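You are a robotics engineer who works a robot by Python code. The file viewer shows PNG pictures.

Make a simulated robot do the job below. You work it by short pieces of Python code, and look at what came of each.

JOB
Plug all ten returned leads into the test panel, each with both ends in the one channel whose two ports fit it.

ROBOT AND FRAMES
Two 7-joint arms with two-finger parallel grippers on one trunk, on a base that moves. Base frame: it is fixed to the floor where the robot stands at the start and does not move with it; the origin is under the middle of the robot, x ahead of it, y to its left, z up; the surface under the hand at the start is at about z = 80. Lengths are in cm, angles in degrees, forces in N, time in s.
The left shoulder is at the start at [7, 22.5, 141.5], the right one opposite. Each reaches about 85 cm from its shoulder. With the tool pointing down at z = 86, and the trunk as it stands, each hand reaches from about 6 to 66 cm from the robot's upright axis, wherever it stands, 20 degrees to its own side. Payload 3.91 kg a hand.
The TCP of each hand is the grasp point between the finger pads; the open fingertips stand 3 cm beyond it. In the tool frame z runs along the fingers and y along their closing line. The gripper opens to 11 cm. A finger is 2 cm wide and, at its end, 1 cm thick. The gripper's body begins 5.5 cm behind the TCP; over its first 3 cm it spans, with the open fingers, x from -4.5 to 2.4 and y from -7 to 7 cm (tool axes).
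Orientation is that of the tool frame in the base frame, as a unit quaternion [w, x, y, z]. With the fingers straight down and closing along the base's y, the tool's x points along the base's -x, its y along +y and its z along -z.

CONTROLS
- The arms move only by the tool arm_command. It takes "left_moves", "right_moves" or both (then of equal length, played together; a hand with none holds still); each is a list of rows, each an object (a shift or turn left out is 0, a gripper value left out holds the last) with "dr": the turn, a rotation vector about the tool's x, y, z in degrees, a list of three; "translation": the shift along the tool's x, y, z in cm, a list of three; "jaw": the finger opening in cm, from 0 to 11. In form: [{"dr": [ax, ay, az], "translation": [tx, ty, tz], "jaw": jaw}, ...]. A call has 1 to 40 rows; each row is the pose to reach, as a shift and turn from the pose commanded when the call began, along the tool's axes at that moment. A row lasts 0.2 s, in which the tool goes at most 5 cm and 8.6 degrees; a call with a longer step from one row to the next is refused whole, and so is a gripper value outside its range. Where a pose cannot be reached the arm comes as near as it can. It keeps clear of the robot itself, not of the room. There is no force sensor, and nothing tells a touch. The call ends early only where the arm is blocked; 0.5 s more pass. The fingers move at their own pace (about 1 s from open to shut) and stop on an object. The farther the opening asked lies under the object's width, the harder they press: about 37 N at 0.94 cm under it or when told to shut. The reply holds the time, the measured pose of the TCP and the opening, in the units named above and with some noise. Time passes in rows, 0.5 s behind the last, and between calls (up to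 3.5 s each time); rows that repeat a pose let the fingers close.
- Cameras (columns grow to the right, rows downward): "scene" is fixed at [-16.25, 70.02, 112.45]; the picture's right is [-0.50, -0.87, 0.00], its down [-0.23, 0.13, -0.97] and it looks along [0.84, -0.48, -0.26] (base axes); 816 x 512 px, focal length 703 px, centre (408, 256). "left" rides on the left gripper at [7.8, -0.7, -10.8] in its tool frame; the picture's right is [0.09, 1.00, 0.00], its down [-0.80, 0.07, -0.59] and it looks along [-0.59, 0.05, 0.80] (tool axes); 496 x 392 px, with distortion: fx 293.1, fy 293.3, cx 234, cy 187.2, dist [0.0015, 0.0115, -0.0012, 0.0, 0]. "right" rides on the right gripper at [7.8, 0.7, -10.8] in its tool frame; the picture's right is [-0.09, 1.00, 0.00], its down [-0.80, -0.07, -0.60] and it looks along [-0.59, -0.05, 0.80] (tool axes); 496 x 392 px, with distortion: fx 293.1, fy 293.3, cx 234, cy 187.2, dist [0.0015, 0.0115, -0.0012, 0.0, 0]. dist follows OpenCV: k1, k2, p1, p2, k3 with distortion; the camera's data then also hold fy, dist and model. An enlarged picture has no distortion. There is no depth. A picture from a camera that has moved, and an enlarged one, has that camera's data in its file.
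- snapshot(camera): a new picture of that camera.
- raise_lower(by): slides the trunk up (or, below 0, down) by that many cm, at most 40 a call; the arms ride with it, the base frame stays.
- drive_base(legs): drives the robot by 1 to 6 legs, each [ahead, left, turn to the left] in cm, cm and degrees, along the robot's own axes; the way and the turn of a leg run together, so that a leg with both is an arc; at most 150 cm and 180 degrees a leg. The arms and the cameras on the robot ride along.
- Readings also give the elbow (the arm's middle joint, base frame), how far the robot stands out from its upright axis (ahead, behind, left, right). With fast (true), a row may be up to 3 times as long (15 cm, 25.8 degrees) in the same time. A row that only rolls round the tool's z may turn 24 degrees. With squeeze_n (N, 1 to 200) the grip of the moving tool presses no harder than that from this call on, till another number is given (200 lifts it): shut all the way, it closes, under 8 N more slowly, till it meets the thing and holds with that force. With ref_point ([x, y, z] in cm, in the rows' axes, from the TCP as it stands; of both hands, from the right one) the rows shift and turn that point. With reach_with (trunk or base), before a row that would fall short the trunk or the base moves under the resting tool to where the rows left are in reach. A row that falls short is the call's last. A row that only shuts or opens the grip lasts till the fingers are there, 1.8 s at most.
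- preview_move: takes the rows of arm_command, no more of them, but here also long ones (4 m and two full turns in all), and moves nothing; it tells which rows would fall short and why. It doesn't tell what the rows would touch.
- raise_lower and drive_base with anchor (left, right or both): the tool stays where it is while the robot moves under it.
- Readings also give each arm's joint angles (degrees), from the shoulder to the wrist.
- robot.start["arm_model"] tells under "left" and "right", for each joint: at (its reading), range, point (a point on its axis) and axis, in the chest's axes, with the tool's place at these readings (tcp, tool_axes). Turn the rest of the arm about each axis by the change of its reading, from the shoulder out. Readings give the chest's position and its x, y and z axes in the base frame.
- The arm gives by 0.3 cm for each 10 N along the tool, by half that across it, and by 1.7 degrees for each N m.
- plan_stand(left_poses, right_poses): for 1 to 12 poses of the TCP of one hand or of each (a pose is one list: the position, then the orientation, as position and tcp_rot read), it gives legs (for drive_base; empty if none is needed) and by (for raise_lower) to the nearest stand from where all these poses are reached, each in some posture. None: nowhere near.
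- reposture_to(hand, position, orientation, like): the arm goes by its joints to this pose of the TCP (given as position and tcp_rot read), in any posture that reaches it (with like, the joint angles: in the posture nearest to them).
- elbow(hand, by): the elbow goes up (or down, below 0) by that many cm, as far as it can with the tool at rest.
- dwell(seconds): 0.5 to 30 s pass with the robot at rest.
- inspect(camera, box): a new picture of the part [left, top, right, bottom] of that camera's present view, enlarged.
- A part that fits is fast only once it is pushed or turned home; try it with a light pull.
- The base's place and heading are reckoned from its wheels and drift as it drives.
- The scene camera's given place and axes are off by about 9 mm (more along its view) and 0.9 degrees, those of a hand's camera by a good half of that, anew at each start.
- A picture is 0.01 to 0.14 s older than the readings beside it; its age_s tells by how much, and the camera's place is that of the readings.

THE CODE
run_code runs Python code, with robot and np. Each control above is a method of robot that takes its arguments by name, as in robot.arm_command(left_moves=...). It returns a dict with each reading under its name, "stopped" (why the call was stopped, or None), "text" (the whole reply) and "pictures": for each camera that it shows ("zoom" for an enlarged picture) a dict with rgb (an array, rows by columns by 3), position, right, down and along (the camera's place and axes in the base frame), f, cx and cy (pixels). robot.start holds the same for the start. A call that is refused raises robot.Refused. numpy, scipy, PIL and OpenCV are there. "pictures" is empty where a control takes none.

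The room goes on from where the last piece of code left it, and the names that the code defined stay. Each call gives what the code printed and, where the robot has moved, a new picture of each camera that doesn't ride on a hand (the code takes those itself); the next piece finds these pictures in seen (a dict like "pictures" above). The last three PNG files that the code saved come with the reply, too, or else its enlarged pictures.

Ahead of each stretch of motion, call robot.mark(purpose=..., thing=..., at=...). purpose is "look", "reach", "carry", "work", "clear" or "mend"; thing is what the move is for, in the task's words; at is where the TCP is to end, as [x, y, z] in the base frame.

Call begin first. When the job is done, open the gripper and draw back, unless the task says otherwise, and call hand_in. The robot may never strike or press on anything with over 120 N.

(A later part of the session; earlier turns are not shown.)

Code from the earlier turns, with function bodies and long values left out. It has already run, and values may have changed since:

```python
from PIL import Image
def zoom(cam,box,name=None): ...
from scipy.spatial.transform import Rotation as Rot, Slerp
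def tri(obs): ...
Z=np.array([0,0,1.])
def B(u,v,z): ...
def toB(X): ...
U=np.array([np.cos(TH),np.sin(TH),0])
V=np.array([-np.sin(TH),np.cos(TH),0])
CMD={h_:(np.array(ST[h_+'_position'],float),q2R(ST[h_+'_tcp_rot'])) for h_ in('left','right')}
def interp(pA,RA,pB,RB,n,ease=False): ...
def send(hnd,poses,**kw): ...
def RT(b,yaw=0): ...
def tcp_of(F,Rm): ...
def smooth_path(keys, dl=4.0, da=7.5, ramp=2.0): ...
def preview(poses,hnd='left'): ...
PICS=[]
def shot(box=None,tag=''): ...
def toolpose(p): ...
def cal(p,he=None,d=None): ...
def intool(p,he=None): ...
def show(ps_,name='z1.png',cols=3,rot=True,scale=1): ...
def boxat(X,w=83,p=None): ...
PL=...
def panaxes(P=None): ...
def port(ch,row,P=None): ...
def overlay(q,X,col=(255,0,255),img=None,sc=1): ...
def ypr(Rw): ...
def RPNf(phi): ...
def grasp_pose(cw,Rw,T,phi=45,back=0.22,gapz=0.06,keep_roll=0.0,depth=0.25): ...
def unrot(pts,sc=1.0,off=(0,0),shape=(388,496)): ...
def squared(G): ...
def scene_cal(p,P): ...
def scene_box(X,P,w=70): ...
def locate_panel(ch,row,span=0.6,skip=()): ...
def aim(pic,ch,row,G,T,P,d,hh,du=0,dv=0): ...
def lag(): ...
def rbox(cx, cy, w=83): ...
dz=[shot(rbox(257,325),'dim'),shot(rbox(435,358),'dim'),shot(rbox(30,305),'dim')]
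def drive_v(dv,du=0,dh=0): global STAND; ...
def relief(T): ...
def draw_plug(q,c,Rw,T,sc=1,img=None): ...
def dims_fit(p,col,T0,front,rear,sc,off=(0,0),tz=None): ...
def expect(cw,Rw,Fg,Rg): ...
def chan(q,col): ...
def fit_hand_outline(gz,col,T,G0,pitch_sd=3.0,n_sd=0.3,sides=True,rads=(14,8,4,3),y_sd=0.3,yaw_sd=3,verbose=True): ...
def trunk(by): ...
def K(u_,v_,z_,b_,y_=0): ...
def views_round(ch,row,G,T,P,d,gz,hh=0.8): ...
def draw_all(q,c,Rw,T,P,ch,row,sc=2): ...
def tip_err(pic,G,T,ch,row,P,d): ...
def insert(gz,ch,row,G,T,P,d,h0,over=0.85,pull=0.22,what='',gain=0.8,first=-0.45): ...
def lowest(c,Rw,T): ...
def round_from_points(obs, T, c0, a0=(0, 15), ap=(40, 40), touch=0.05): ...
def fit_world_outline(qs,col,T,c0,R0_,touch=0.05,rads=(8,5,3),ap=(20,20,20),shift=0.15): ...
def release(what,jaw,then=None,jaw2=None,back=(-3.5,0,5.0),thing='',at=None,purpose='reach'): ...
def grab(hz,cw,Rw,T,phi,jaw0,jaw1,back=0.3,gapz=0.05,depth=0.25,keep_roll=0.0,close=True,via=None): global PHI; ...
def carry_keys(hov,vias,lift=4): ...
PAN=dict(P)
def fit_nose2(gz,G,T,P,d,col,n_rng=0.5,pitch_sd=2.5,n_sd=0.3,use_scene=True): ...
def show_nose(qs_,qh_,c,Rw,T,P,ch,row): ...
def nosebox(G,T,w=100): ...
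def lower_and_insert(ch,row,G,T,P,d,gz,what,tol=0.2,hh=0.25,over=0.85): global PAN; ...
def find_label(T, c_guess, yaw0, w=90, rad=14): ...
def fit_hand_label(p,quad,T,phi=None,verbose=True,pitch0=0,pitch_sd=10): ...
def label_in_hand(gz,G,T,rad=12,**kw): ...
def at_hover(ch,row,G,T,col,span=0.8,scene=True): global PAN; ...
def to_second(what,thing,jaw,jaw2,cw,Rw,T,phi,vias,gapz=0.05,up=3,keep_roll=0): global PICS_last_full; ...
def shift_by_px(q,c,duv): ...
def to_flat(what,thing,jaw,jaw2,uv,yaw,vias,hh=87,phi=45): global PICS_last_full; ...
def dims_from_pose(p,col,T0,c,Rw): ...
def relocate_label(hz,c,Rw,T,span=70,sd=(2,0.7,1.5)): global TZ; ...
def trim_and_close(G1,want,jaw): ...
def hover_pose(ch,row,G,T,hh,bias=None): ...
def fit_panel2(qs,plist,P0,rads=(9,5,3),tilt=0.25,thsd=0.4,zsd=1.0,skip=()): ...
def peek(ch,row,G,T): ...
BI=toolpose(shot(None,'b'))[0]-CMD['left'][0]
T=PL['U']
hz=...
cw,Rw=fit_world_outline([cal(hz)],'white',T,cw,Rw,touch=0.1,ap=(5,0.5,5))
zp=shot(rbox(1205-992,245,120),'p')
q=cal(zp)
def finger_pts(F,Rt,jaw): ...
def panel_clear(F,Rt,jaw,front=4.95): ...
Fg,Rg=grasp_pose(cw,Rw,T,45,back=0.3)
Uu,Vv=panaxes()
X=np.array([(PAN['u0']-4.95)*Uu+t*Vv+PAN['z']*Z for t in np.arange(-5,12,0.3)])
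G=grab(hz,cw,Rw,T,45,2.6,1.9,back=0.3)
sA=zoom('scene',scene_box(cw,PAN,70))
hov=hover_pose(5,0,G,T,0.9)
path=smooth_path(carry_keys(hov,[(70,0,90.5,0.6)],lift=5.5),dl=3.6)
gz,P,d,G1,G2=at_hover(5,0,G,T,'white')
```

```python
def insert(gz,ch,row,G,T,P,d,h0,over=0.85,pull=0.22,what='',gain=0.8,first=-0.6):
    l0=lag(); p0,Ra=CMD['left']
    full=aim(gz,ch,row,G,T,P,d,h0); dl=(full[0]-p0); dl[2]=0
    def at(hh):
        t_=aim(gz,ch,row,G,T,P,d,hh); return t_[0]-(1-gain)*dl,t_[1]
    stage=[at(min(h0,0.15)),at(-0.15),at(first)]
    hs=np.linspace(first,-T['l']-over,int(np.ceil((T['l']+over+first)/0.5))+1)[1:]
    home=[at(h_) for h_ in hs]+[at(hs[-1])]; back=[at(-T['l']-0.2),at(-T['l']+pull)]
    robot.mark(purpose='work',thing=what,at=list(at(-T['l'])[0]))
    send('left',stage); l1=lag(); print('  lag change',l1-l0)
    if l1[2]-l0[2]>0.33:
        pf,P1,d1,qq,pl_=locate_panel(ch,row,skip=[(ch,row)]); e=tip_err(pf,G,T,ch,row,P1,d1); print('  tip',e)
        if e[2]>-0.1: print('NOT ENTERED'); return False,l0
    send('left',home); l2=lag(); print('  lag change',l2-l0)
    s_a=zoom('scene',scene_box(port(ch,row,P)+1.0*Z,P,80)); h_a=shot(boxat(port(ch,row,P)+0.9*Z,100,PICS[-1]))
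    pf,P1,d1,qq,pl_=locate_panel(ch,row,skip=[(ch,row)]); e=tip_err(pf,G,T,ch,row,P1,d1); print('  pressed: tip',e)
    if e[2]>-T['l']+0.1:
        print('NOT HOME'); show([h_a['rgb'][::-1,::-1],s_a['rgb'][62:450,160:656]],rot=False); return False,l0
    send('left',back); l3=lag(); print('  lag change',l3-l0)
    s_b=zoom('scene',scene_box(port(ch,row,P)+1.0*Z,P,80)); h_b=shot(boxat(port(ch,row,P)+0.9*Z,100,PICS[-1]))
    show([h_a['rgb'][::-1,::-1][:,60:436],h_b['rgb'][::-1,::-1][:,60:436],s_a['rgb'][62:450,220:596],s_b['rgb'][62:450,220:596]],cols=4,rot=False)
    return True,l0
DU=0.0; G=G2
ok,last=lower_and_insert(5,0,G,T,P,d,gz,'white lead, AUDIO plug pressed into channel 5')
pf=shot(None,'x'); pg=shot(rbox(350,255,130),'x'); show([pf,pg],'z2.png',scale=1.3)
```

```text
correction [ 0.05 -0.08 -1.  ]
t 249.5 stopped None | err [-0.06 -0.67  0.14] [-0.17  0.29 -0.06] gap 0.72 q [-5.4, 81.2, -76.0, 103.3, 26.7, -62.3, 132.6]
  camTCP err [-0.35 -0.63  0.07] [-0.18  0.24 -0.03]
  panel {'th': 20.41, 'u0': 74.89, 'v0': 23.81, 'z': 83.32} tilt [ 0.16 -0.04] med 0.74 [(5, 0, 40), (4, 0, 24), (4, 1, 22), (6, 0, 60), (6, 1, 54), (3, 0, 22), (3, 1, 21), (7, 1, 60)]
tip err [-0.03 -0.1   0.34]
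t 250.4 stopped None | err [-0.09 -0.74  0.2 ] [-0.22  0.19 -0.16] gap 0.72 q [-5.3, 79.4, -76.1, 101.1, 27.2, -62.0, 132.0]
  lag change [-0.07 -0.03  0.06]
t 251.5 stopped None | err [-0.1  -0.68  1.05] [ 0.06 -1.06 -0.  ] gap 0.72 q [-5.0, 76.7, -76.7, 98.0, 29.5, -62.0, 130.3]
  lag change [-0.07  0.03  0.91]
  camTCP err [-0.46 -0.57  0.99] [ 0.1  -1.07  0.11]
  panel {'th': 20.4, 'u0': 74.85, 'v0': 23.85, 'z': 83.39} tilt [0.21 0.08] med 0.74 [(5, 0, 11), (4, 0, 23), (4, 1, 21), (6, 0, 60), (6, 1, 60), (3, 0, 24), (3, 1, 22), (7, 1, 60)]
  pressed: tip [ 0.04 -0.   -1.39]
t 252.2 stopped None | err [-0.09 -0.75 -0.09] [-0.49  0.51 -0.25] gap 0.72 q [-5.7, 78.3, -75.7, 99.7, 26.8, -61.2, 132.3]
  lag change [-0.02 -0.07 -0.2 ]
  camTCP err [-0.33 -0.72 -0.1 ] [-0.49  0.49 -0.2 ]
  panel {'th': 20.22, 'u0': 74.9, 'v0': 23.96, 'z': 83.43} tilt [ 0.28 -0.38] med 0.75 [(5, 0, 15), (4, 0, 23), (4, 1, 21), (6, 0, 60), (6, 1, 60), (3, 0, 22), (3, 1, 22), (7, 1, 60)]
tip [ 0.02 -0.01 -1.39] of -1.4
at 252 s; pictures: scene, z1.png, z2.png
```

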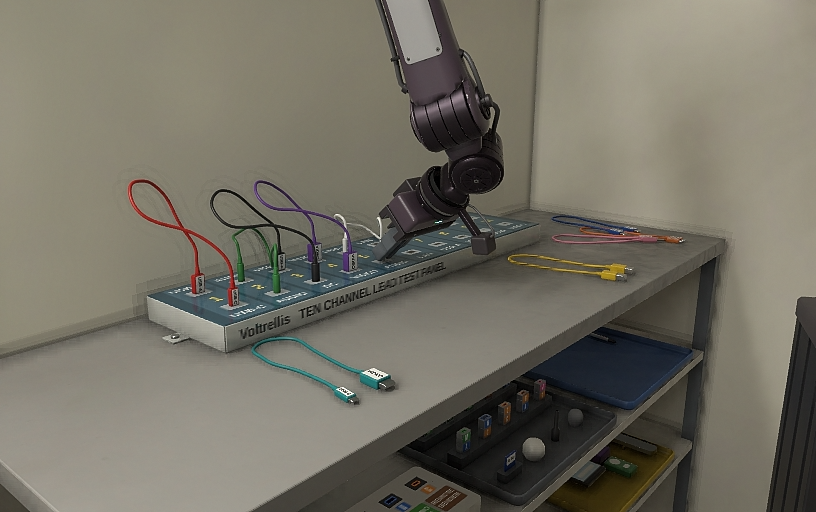

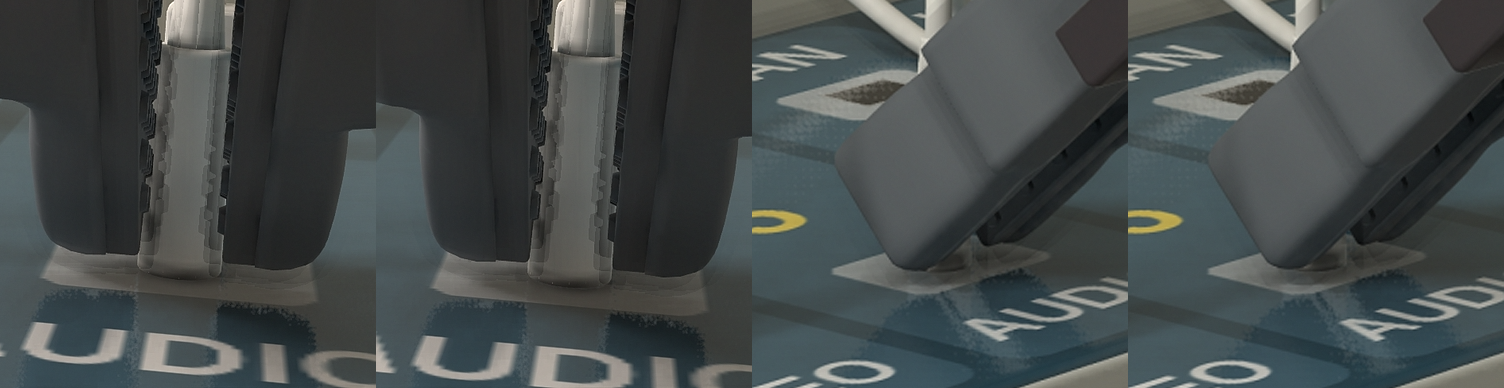

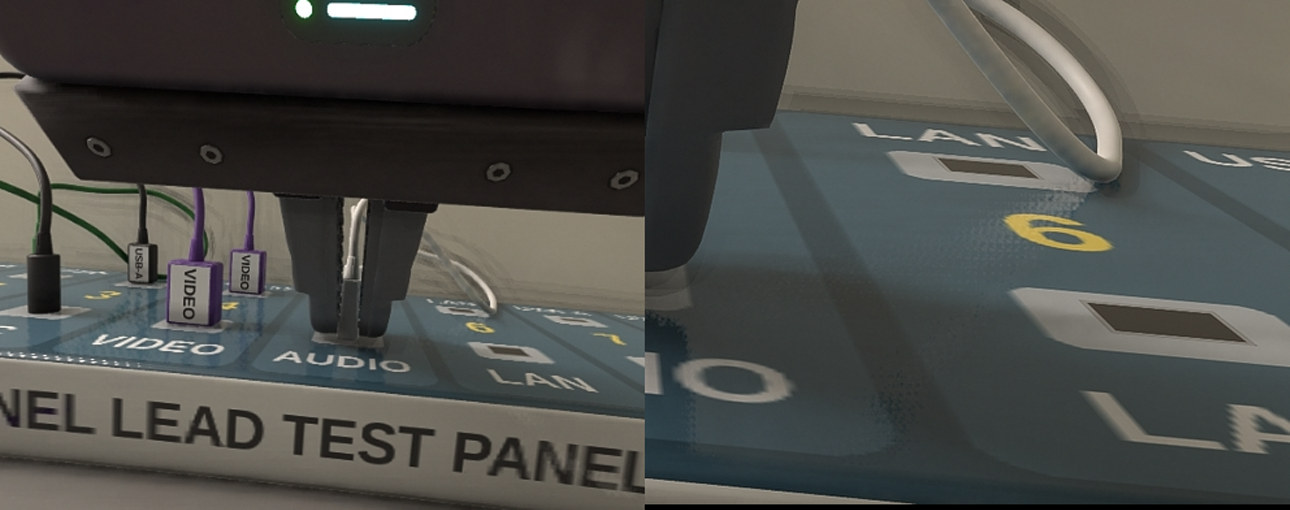

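```python
BI=toolpose(shot(None,'b'))[0]-CMD['left'][0]; BI[2]+=0.15
PL['L'].update(ch=0.2,cw=0.055,chh=0.2); TZ=79.87
cY,RY,TY=dims_fit(dz[1],'yellow',PL['L'],(405,255),(405,110),1)
cY2,RY2,TY2=dims_fit(dz[1],'yellow',PL['L'],(92,255),(92,110),1)
show([draw_plug(cal(dz[1]),cY2,RY2,TY2,2,draw_plug(cal(dz[1]),cY,RY,TY,2))],'z2.png')
pf=to_flat('white lead, AUDIO plug','yellow lead, first LAN plug',2.2,3.0,toB(cY)[:2],ypr(RY)[0],[(62,-14,91,0.5)],hh=86.5)
if pf is not None:
    hz=shot(boxat(cY,95),'h'); show([draw_plug(cal(hz),cY,RY,TY),pf],scale=1.3)
```

```text
yellow [ 51.86 -29.76  80.4 ] yaw 7.8 L,W,l,w,H,h [2.23, 1.461, 1.274, 1.171, 1.069, 0.811] [(0, 'b', 108), (0, 'n', 52)] 0.28
yellow [ 51.32 -25.57  80.4 ] yaw 7.8 L,W,l,w,H,h [2.243, 1.47, 1.26, 1.163, 1.052, 0.838] [(0, 'b', 105), (0, 'n', 46)] 0.27
left hand would fall short: row 8, 9, 10, 11, 12, 13, 14, 15, 16, 17, 18, 19 (row 8: the arm would meet the robot's body; short by 1.2 cm and 4.0 degrees; another posture of the arm reaches the last pose; with reach_with the robot looks for a place from which the rows are in reach)
at 252 s; pictures: scene, z2.png
```

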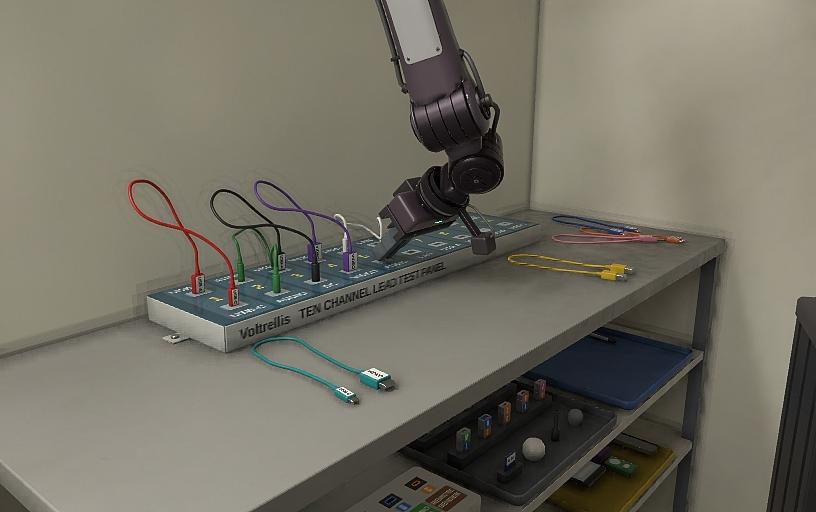

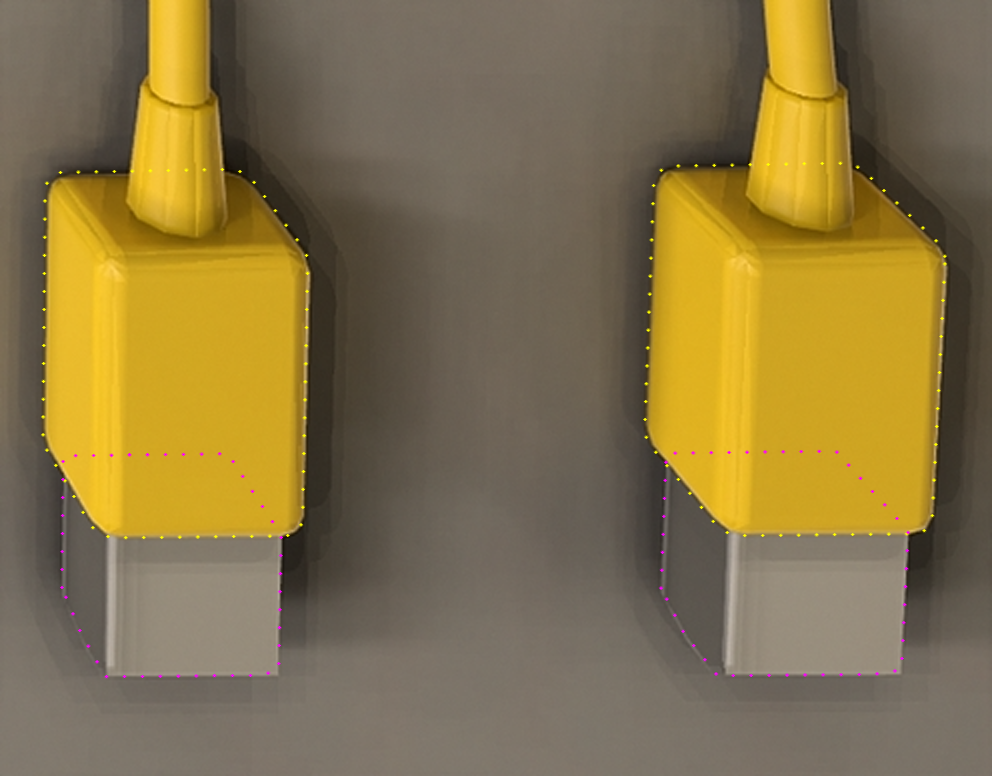

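```python
PL['L'].update(L=2.21,W=1.45,H=1.05,l=1.28,w=1.17,h=0.81,ch=0.2,cw=0.055,chh=0.2)
bias=toolpose(shot(None,'b'))[0]-CMD['left'][0]; p0,Ra=CMD['left']; Rg=RT(-45,7.8)
for vh in(-20,-15,-10):
    for via in ((62,-6,90,0.5),(64,-3,91,0.6),(66,-10,91,0.4)):
        sl=Slerp([0,1],Rot.from_matrix([Ra,Rg])); Rm=sl(via[3]).as_matrix()
        then=[(tcp_of(B(*via[:3]),Rm),Rm),(tcp_of(B(52.5,vh,86.5),Rg)-bias,Rg)]
        print(vh,via,preview(smooth_path([CMD['left'],(p0+B(-3.5,0,5),Ra)]+then)+interp(*then[-1],tcp_of(B(51.7,vh,80.6),Rg)-bias,Rg,3))[:140])
```

```text
-20 (62, -6, 90, 0.5) every row is in reach
-20 (64, -3, 91, 0.6) every row is in reach
-20 (66, -10, 91, 0.4) left hand would fall short: row 8, 9, 10, 11, 12, 13, 14, 15, 16, 17, 18, 19 (row 8: the arm would meet the robot's body; short by 0.7 cm an
-15 (62, -6, 90, 0.5) every row is in reach
-15 (64, -3, 91, 0.6) every row is in reach
-15 (66, -10, 91, 0.4) left hand would fall short: row 9, 10, 11, 12, 13, 14, 15, 16, 17, 18, 19 (row 9: joint 3, 7 at its end (1 is at the shoulder); short by 1.8
-10 (62, -6, 90, 0.5) every row is in reach
-10 (64, -3, 91, 0.6) every row is in reach
-10 (66, -10, 91, 0.4) left hand would fall short: row 12, 13, 14 (row 12: joint 3, 7 at its end (1 is at the shoulder); short by 1.7 cm and 7.0 degrees; another p
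at 252 s; pictures: scene
```

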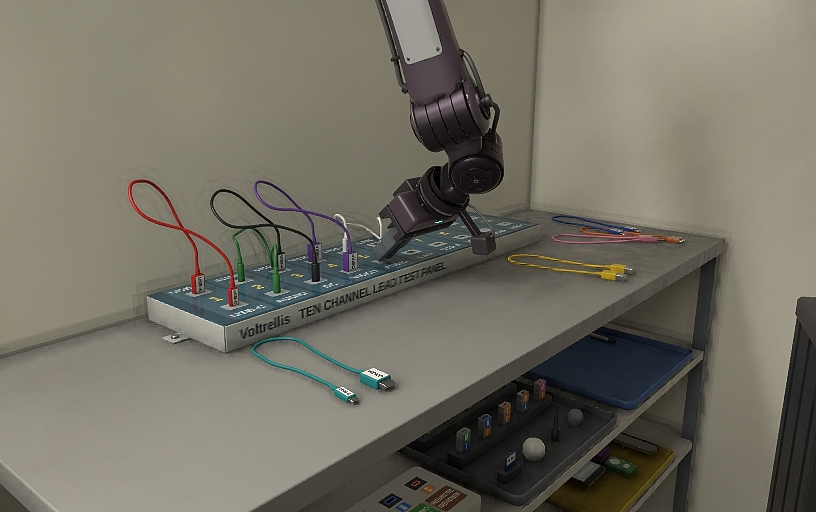

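```python
T=PL['L']; Gn=(np.array([0,0,3.])+RPNf(45)@[-0.15,0,-0.25],RPNf(45))
for dvr in(0,-10,-15):
  off=-dvr*V
  for via in ((62,-6,90,0.6),(60,-4,90,0.75)):
    sl=Slerp([0,1],Rot.from_matrix([Ra,Rg])); Rm=sl(via[3]).as_matrix()
    pk_=(tcp_of(B(51.7,-29.8,80.6),Rg)-bias+off,Rg); hov=hover_pose(6,1,Gn,T,0.35); hov=(hov[0]+off,hov[1])
    a1=smooth_path([CMD['left'],(p0+B(-3.5,0,5),Ra),(tcp_of(B(*via[:3]),Rm),Rm),(pk_[0]+6*Z,Rg)])+[pk_]
    a2=smooth_path([pk_,(pk_[0]+4*Z,Rg),(K(62,-17,89,-5,3)[0]+off,RT(-5,3)),(hov[0]+B(-12,-1,2),RT(38)),(hov[0]+B(-7,0,0),hov[1]),hov])
    print(dvr,via,len(a1),len(a2),preview((a1+a2)[:40])[:150])
```

```text
0 (62, -6, 90, 0.6) 19 18 every row is in reach
0 (60, -4, 90, 0.75) 21 18 every row is in reach
-10 (62, -6, 90, 0.6) 17 18 every row is in reach
-10 (60, -4, 90, 0.75) 19 18 every row is in reach
-15 (62, -6, 90, 0.6) 17 18 every row is in reach
-15 (60, -4, 90, 0.75) 17 18 every row is in reach
at 252 s; pictures: scene
```

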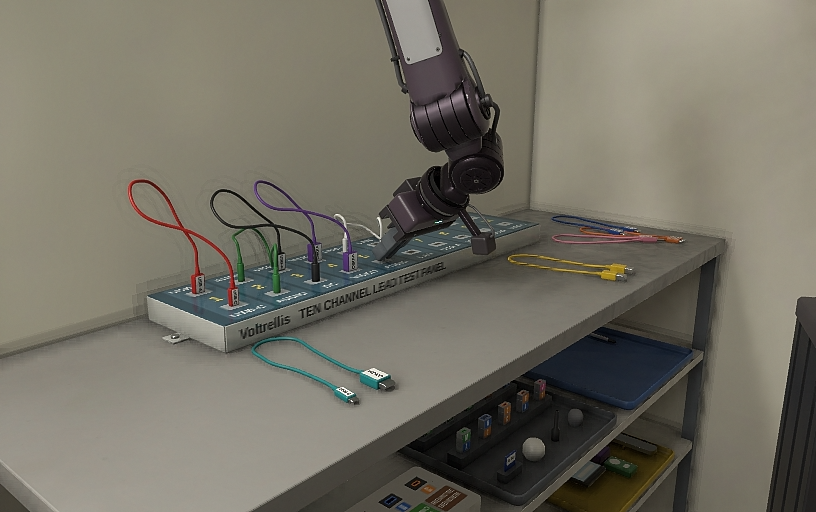

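```python
pf=to_flat('white lead, AUDIO plug','yellow lead, first LAN plug',2.2,2.8,toB(cY2)[:2],7.8,[(62,-6,90,0.6)],hh=86.5)
if pf is not None:
    hz=shot(boxat(cY2,95),'h'); show([draw_plug(cal(hz),cY2,RY2,T),pf],scale=1.3)
```

```text
left hand would fall short: row 12, 13, 14, 15, 16, 17 (row 12: joint 3, 7 at its end (1 is at the shoulder); short by 1.4 cm and 2.0 degrees; another posture of the arm reaches the last pose; with reach_with the robot looks for a place from which the rows are in reach)
at 252 s; pictures: scene, z1.png
```

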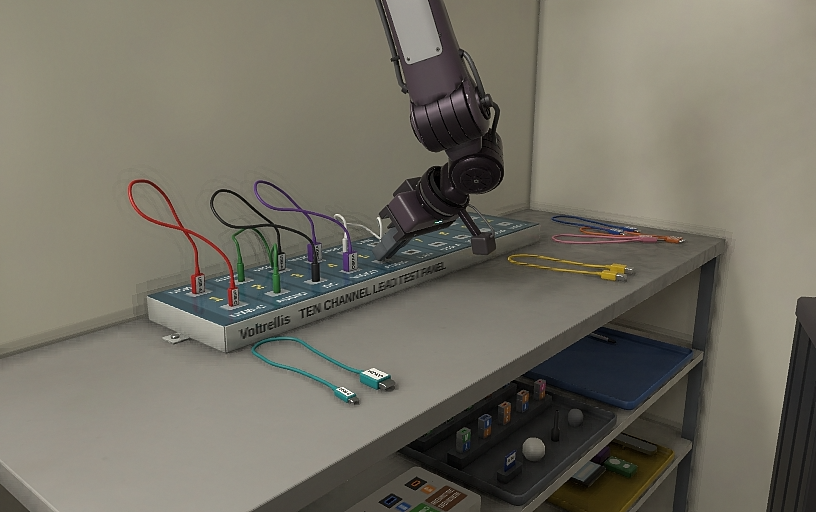

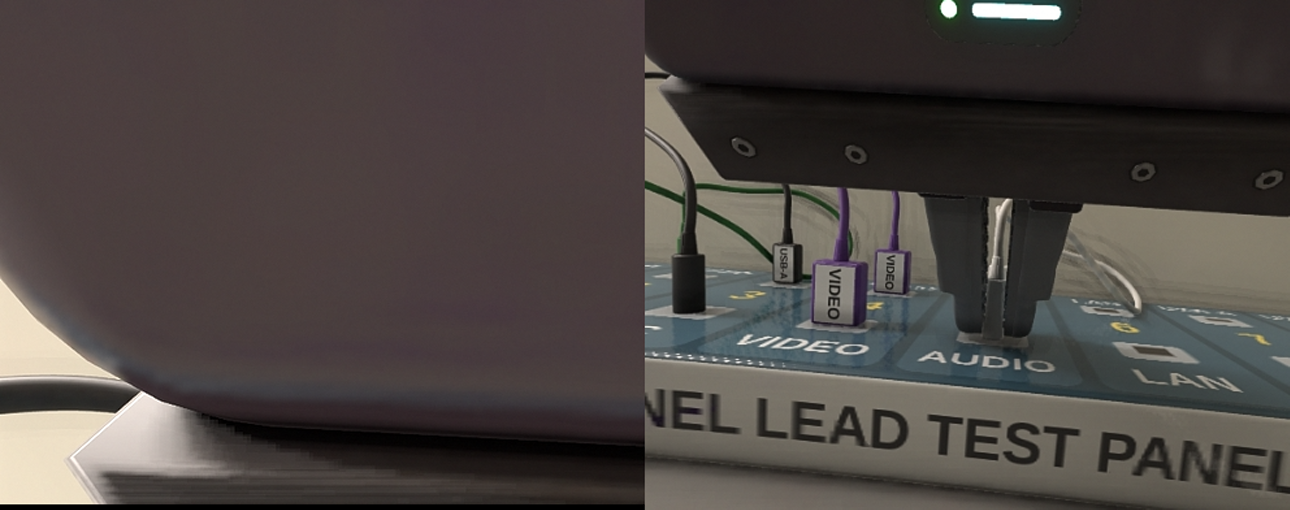

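```python
dv=-27.0
bias=toolpose(shot(None,'b'))[0]-CMD['left'][0]; p0,Ra=CMD['left']; Rg=RT(-45,7.8)
sl=Slerp([0,1],Rot.from_matrix([Ra,Rg])); Rm=sl(0.5).as_matrix()
then=[(tcp_of(B(61,0,90),Rm),Rm),(tcp_of(B(52.2,-25.4-dv,86.5),Rg)-bias,Rg)]
r=release('white lead, AUDIO plug',2.2,then,2.8,thing='yellow lead, first LAN plug',at=tcp_of(B(51.2,-25.6,80.6),Rg))
if r is not None:
    pf=drive_v(dv,0.3); PICS_last_full=pf
    hz=shot(boxat(cY2,100),'h'); show([draw_plug(cal(hz),cY2,RY2,T),pf],scale=1.3)
    sB=zoom('scene',[320,195,480,295],'z2.png')
```

```text
t 253.1 stopped None | err [-0.13 -0.8   0.14] [-0.11  0.43 -0.2 ] gap 2.24 q [-5.6, 78.1, -75.7, 99.7, 27.0, -61.6, 131.8]
t 256.8 stopped None | err [-0.12 -0.89  0.07] [-0.4   0.1   0.04] gap 2.71 q [-3.4, 87.7, -70.2, 93.6, -28.9, 38.0, 161.8]
drive [ 25.  -10.2   0. ] t 259.3 stopped None robot [ 15.71 -30.43 140.04] [24.73, -23.56, -47.1] F [ 52.46 -25.85  86.72] q [-3.3, 87.6, -70.1, 93.6, -29.3, 37.9, 161.8]
at 259 s; pictures: scene, z1.png, z2.png
```

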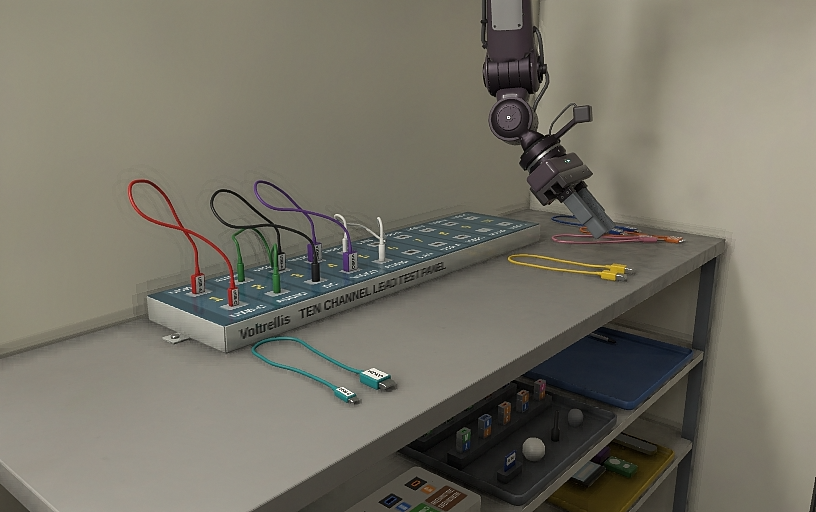

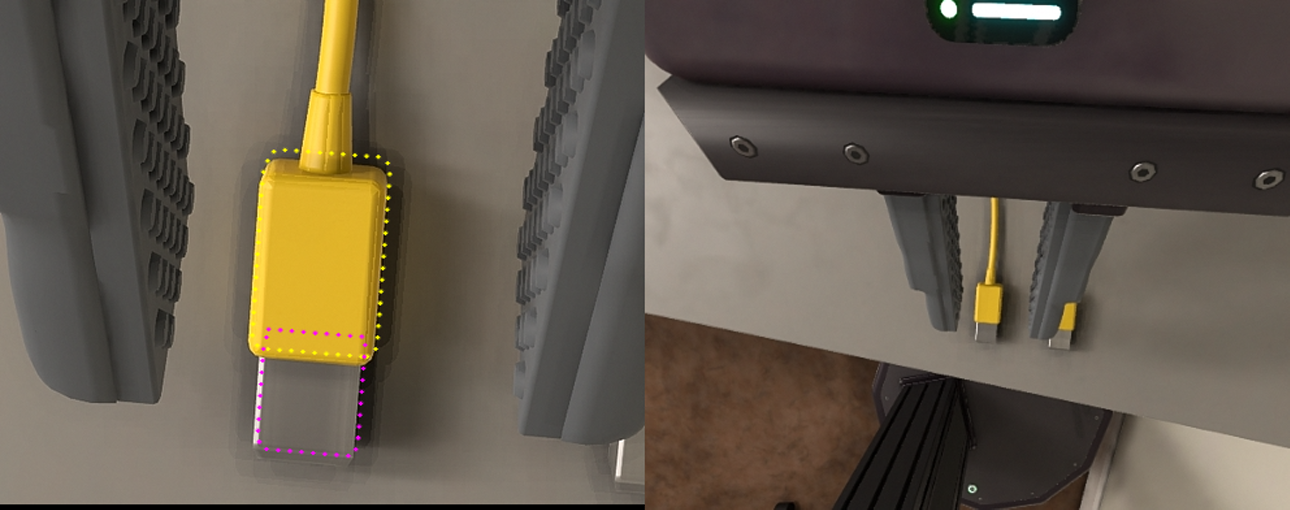

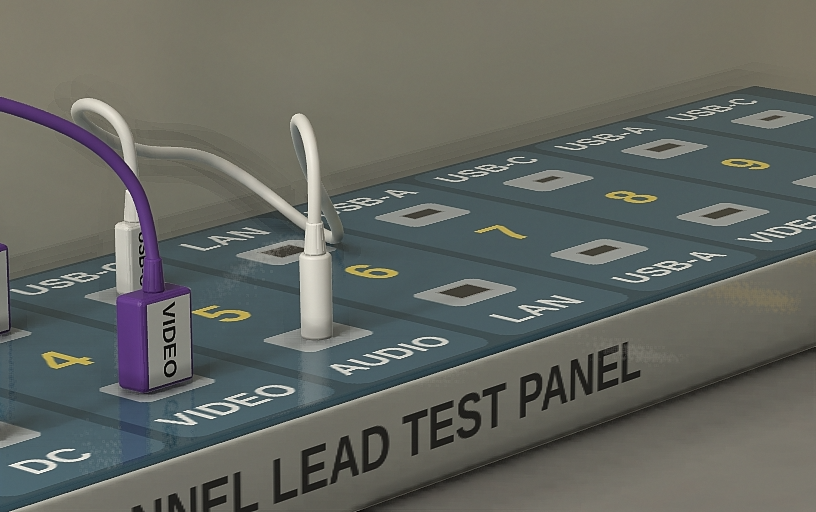

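```python
def tri_curve(qa,ptsa,qb,ptsb):
    from scipy.interpolate import interp1d
    pb=np.array(ptsb,float); s=np.linspace(0,len(pb)-1,200); pbd=interp1d(np.arange(len(pb)),pb,axis=0)(s); out=[]
    for a_ in ptsa:
        rs_=[tri([(qa,*a_),(qb,*b_)]) for b_ in pbd]; i=int(np.argmin([r_[1][0] for r_ in rs_])); out.append((toB(rs_[i][0]),round(rs_[i][1][0],2),i))
    return out
qa=cal(pg); qb=scene_cal(sB,PAN)
print('port',toB(port(6,1)))
for o in tri_curve(qa,unrot([(945,10),(1000,90),(1050,145),(1100,175)],1.3,(645,0)),qb,[(300,125),(312,165),(325,200),(337,232)]): print('near',o)
for o in tri_curve(qa,unrot([(990,8),(1050,55),(1100,115),(1110,160)],1.3,(645,0)),qb,[(140,150),(200,155),(260,192),(325,238)]): print('far',o)
TZ=79.87
cw,Rw=fit_world_outline([cal(hz)],'yellow',T,shift_by_px(cal(hz),cY2,(4,-6)),RY2,touch=0.15,ap=(10,0.3,0.3),rads=(10,5,3))
```

```text
port [82.2  -7.87 83.32]
near (array([79.44, -6.5 , 86.  ]), np.float64(0.0), 111)
near (array([79.94, -7.48, 84.9 ]), np.float64(0.0), 165)
near (array([80.59, -8.45, 84.09]), np.float64(0.02), 199)
near (array([81.64, -9.59, 83.6 ]), np.float64(0.12), 199)
far (array([86.64, -8.98, 85.36]), np.float64(0.0), 75)
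far (array([ 86.45, -10.1 ,  84.61]), np.float64(0.0), 107)
far (array([ 85.14, -10.66,  83.81]), np.float64(0.0), 152)
far (array([ 83.34, -10.29,  83.39]), np.float64(0.0), 186)
  plug [ 51.22 -25.56  80.45] yaw,pitch,roll [7.33 0.39 0.  ] sd [0.01 0.01 0.05 0.08 0.31 0.24] low 0.04 [(0, 'b', 89), (0, 'n', 39)] 0.17
at 259 s; pictures: none, as the robot has not moved
```

```python
TZ=lowest(cw,Rw,T)
G=grab(hz,cw,Rw,T,45,2.8,2.5,back=0.35,gapz=0.1)
gz=shot(nosebox(G,T,110),'g'); G1=fit_hand_outline(gz,'yellow',T,G,pitch_sd=1.0,n_sd=0.15,rads=(16,8,4,3)); G=squared(G1)
show([draw_plug(intool(gz),*G1,T)],scale=1.3)
bias=toolpose(gz)[0]-CMD['left'][0]+B(-0.15,0,0)
hov=hover_pose(6,1,G,T,0.9,bias); hov=(hov[0]+B(-4.3,0,0),hov[1]); p0,Ra=CMD['left']
path=smooth_path([CMD['left'],(p0+4.5*Z,Ra),K(61,-14,89,-5,3),(hov[0]+B(-6,-1,2),RT(38)),hov],dl=3.6); print(len(path),preview(path+[(hov[0]+B(4.3,0,-0.6),hov[1]),(hov[0]+B(4.3,0,-3.2),hov[1])]))
```

```text
t 261.3 stopped None | err [-0.16 -0.91  0.18] [-0.3  -0.26  0.09] gap 1.33 q [-2.4, 76.2, -70.7, 82.5, -32.1, 35.1, 157.4]
  expected (p,w,n) [-0.05 -0.   -0.27] F [ 51.17 -25.57  80.72] wrist [ 66.49 -23.6   96.38]
  plug centre - F (p,w,n): [-0.122, -0.005, -0.065] roll,pitch,yaw [0.   0.91 0.48] dW,dw [-0.05 -0.  ] sd [0.02 0.   0.06 0.47 0.08] [(0, 'b', 100), (0, 'n', 53)] 0.52
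17 every row is in reach
at 261 s; pictures: scene, z1.png
```

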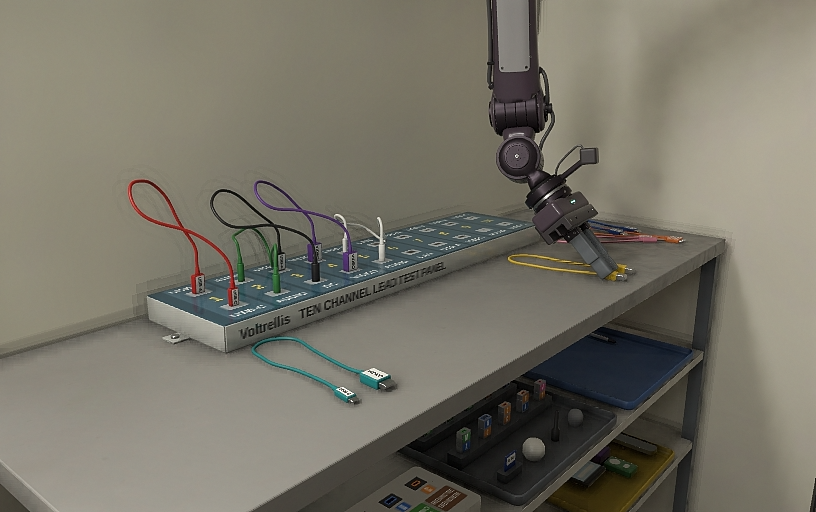

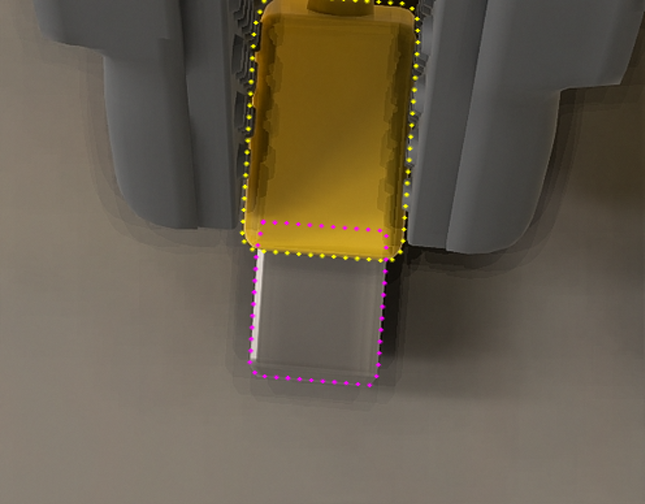

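```python
G=(np.array([0,0,3.])+RPNf(45)@[-0.09,0,-0.22],RPNf(45))
robot.mark(purpose='carry',thing='yellow lead, first LAN plug to channel 6',at=list(hov[0]+B(4.3,0,-2.2)))
r=send('left',path)
gz,P,d,G1,G2=at_hover(6,1,G,T,'yellow',span=1.2)
```

```text
t 265.8 stopped None | err [-0.44 -0.7  -0.07] [-0.64  0.33 -0.26] gap 1.33 q [-18.1, 84.3, -94.3, 87.8, 44.8, -42.4, 147.4]
  camTCP err [-0.65 -0.33 -0.11] [-0.56  0.2  -0.13]
  panel {'th': 20.36, 'u0': 75.08, 'v0': 23.99, 'z': 83.26} tilt [ 0.23 -0.01] med 0.83 [(6, 1, 18), (6, 0, 60), (5, 1, 24), (5, 0, 24), (7, 1, 60), (7, 0, 60), (4, 1, 23), (8, 1, 60)]
  nose fit (p,w,n,pitch,yaw) [ 0.05  0.01 -0.06 -3.04  0.14] [71, 61, 32] centre-F [-0.04  0.   -0.37]
  tip - port (u,v,z): -4.413 0.187 0.493  turn about u,v,z [-0.37  4.32 -0.09]
at 266 s; pictures: scene, z1.png, z2.png
```

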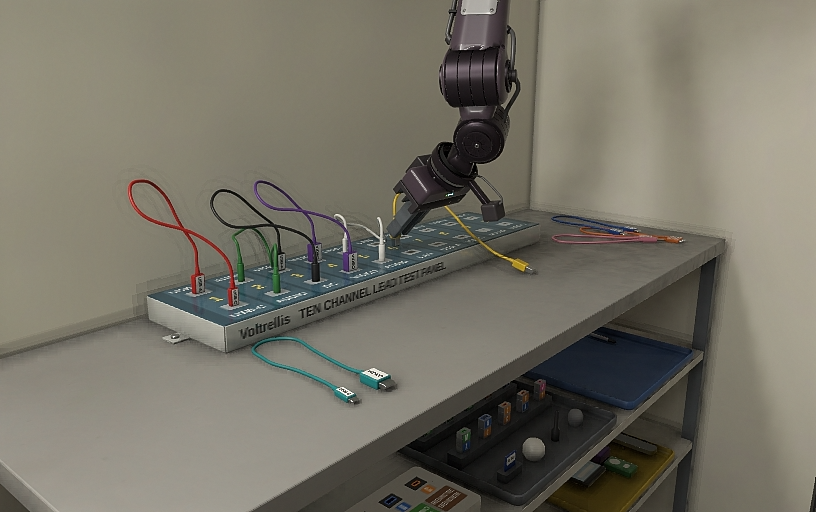

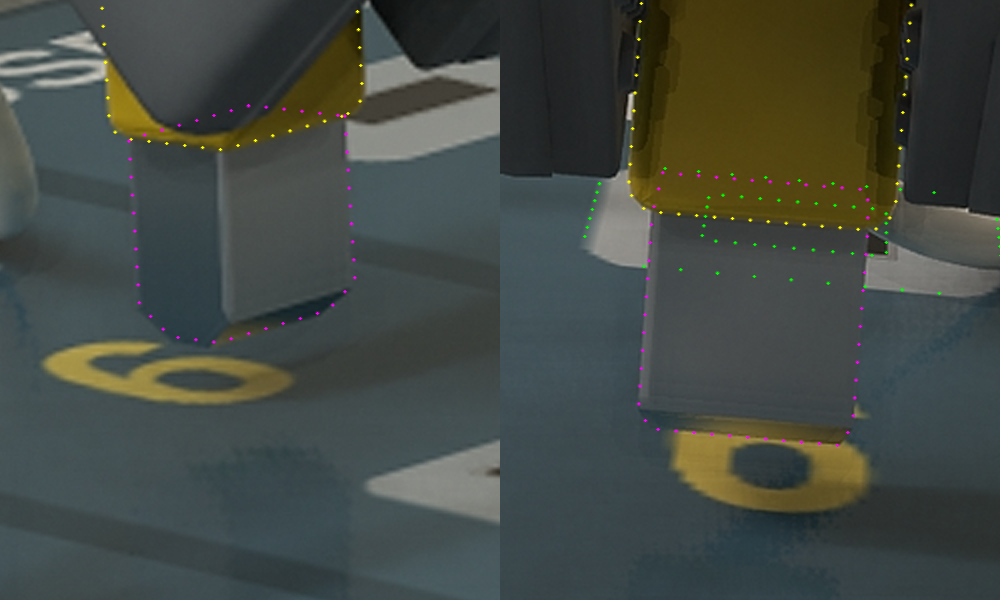

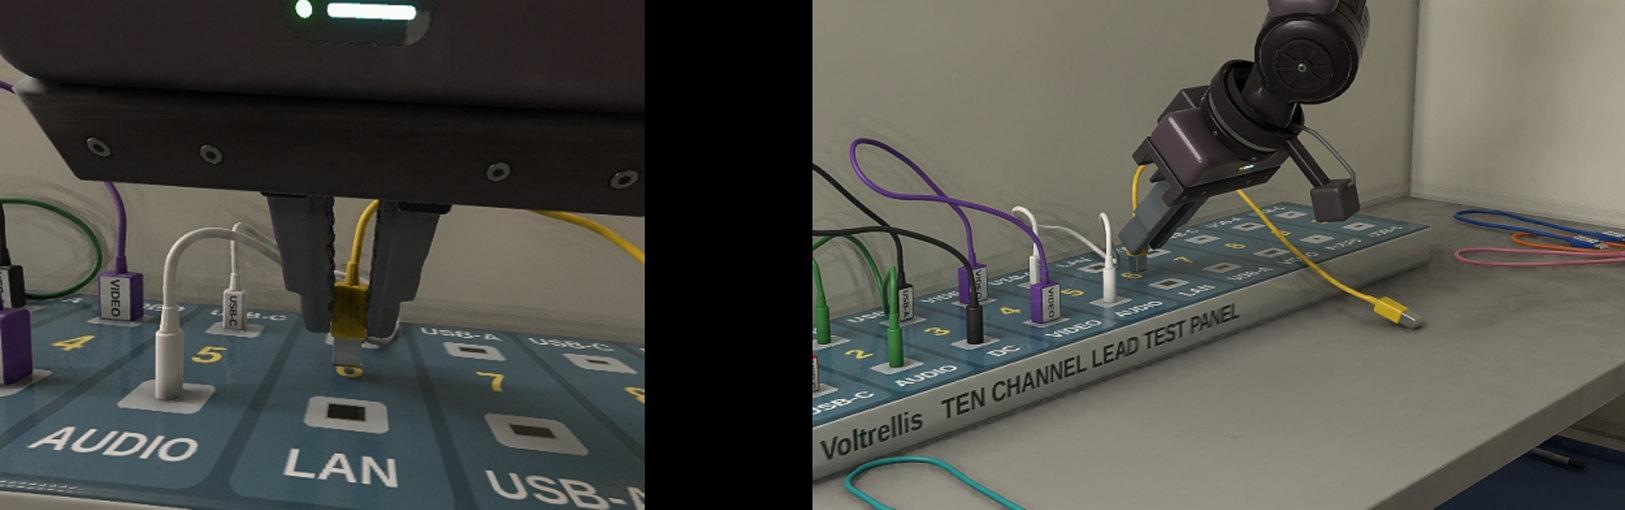

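```python
import inspect as _i
T=PL['L']; G=G2; DU=0.0
pf=shot(None,'h')
gz=shot(nosebox(G,T),'n')
sA=zoom('scene',scene_box(port(6,1,PAN)+Z*1.5-2*U,PAN,110))
sF=robot.snapshot(camera='scene')['pictures']['scene']
show([pf['rgb'][::-1,::-1],gz['rgb'][::-1,::-1]],'z1.png',rot=False,scale=1.5)
Image.fromarray(sA['rgb']).save('z2.png'); Image.fromarray(sF['rgb']).save('z3.png')
```

```text
at 266 s; pictures: z1.png, z2.png, z3.png
```

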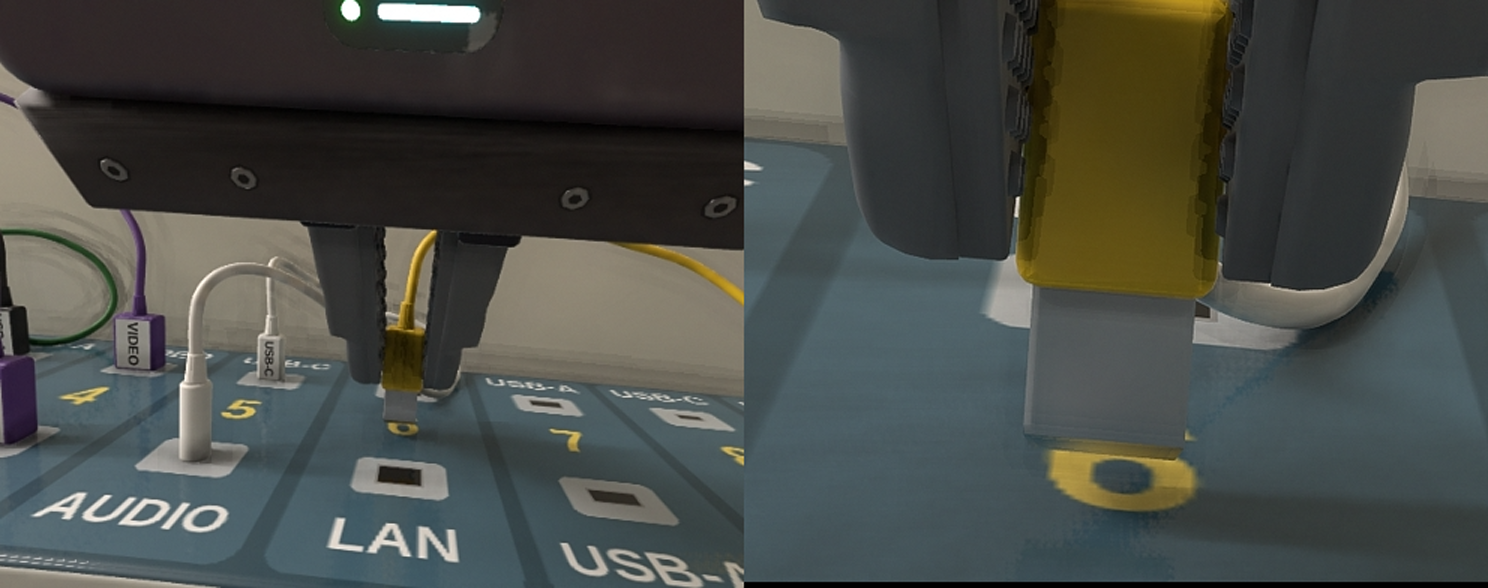

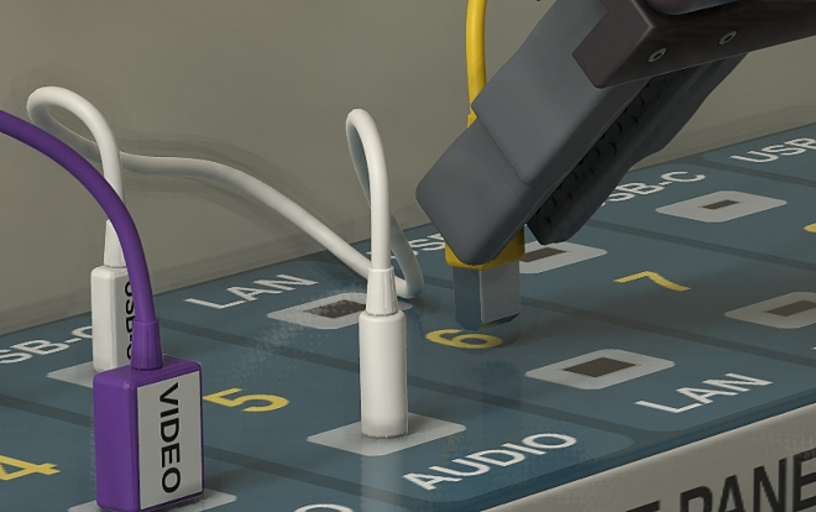

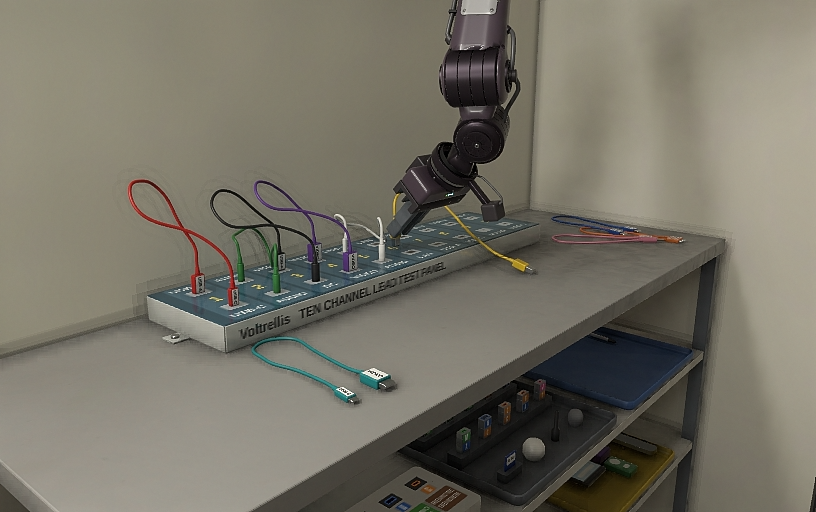

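```python
pf,P,d,qq,pl_=locate_panel(6,1,span=0.8); PAN=dict(P)
print('now',tip_err(pf,G,T,6,1,P,d))
# average of the two pitch estimates
Gm=(G2[0].copy(),G2[1].copy())
tg=aim(pf,6,1,G2,T,P,d,0.3); print(toB(tg[0]-CMD['left'][0]),np.degrees(Rot.from_matrix(tg[1]@CMD['left'][1].T).as_rotvec()))
p0,Ra=CMD['left']
mid=(p0+0.25*(tg[0]-p0)); mid[2]=tg[0][2]
path=smooth_path([CMD['left'],(mid,tg[1]),tg],dl=1.2,ramp=1.5)
print(len(path),preview(path))
```

```text
camTCP err [-0.65 -0.33 -0.11] [-0.56  0.2  -0.13]
  panel {'th': 20.35, 'u0': 75.09, 'v0': 24.0, 'z': 83.26} tilt [ 0.23 -0.03] med 0.82 [(6, 1, 17), (6, 0, 60), (5, 1, 24), (5, 0, 24), (7, 1, 60), (7, 0, 60), (4, 1, 23), (8, 1, 60)]
now [-4.42  0.19  0.5 ]
[ 4.09 -0.19 -0.35] [ 1.86 -3.9   0.07]
5 every row is in reach
at 266 s; pictures: scene, 863_zoom.png, 864_zoom.png, 865_zoom.png
```

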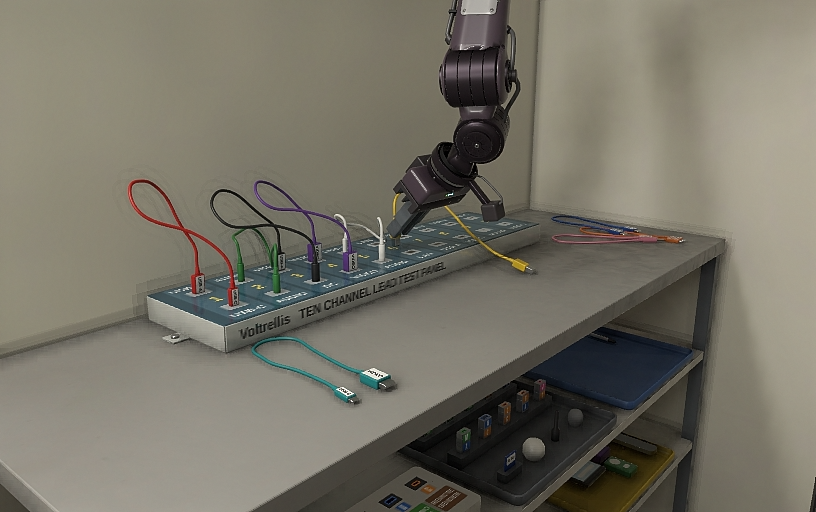

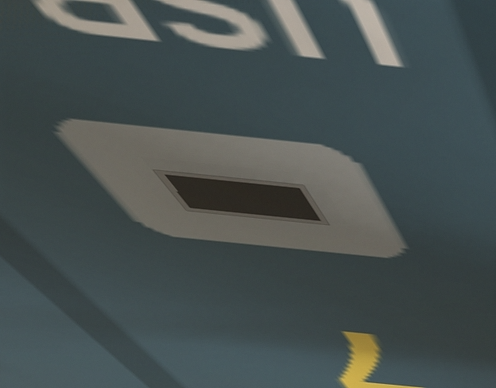

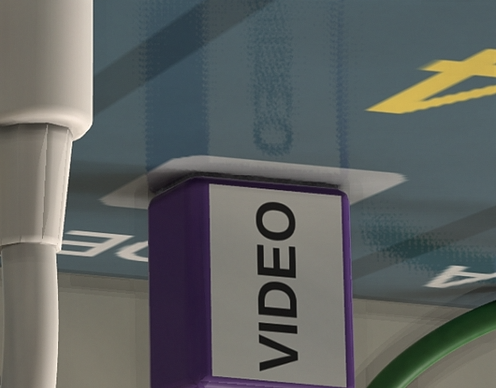

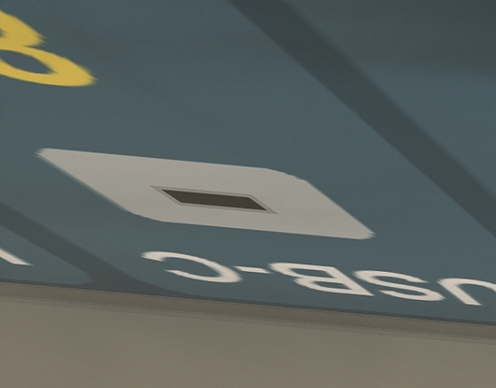

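```python
def blend_pitch(Ga,Gb,f,T):
    # keep Ga's nose place, take a share f of Gb's attitude
    Rm=Slerp([0,1],Rot.from_matrix([Ga[1],Gb[1]]))(f).as_matrix(); pv=np.array([T['L']/2+T['l'],0,0])
    return (Ga[0]+Ga[1]@pv-Rm@pv,Rm)
G=blend_pitch(G2,G1,0.4,T)
tg=aim(pf,6,1,G,T,P,d,0.32)
p0,Ra=CMD['left']
mid=(p0+0.25*(tg[0]-p0)); mid[2]=tg[0][2]
path=smooth_path([CMD['left'],(mid,tg[1]),tg],dl=1.2,ramp=1.5)
robot.mark(purpose='carry',thing='yellow LAN lead, first plug',at=list(tg[0]))
send('left',path)
gz,P,d,G1b,G2b=at_hover(6,1,G,T,'yellow' if False else col if 'col' in globals() else 'y',0.5)
```

```text
t 267.4 stopped None | err [-0.13 -0.7  -0.16] [-0.65  0.03  0.13] gap 1.33 q [-16.7, 83.5, -91.9, 81.6, 39.5, -41.1, 151.0]
  camTCP err [-0.61 -0.51 -0.14] [-0.67  0.08  0.13]
  panel {'th': 20.41, 'u0': 74.86, 'v0': 23.92, 'z': 83.26} tilt [0.05 0.31] med 0.96 [(6, 1, 55), (6, 0, 25), (5, 1, 19), (5, 0, 10), (7, 1, 60), (4, 1, 11)]
Traceback (most recent call last):
  File "code121", line 12, in <module>
    gz,P,d,G1b,G2b=at_hover(6,1,G,T,'yellow' if False else col if 'col' in globals() else 'y',0.5)
                   ~~~~~~~~^^^^^^^^^^^^^^^^^^^^^^^^^^^^^^^^^^^^^^^^^^^^^^^^^^^^^^^^^^^^^^^^^^^^^^^
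  File "code76", line 10, in at_hover
    G2,qs_,qh_,c,Rw=fit_nose2(gz,G,T,P,d,col,n_rng=0.25 if 'lL' in T else 0.5,use_scene=scene); report(gz,G2,T,ch,row,P,d); show_nose(qs_,qh_,c,Rw,T,P,ch,row)
                    ~~~~~~~~~^^^^^^^^^^^^^^^^^^^^^^^^^^^^^^^^^^^^^^^^^^^^^^^^^^^^^^^^^^^^^^^^^
  File "code71", line 30, in fit_nose2
    off,st=edge_search(chan(qh_,col),P2[m],n2[m],rad+2,-1); ok=st>2; C.append((qh_,Xl[m][ok],(P2[m]+off[:,None]*n2[m])[ok],n2[m][ok]))
                       ~~~~^^^^^^^^^
  File "code51", line 6, in chan
    k=np.array(COL[col],float); k-=k.mean(); k/=np.linalg.norm(k)
               ~~~^^^^^
KeyError: 'y'
at 268 s; pictures: scene, 875_zoom.png, 876_zoom.png, 877_zoom.png
```

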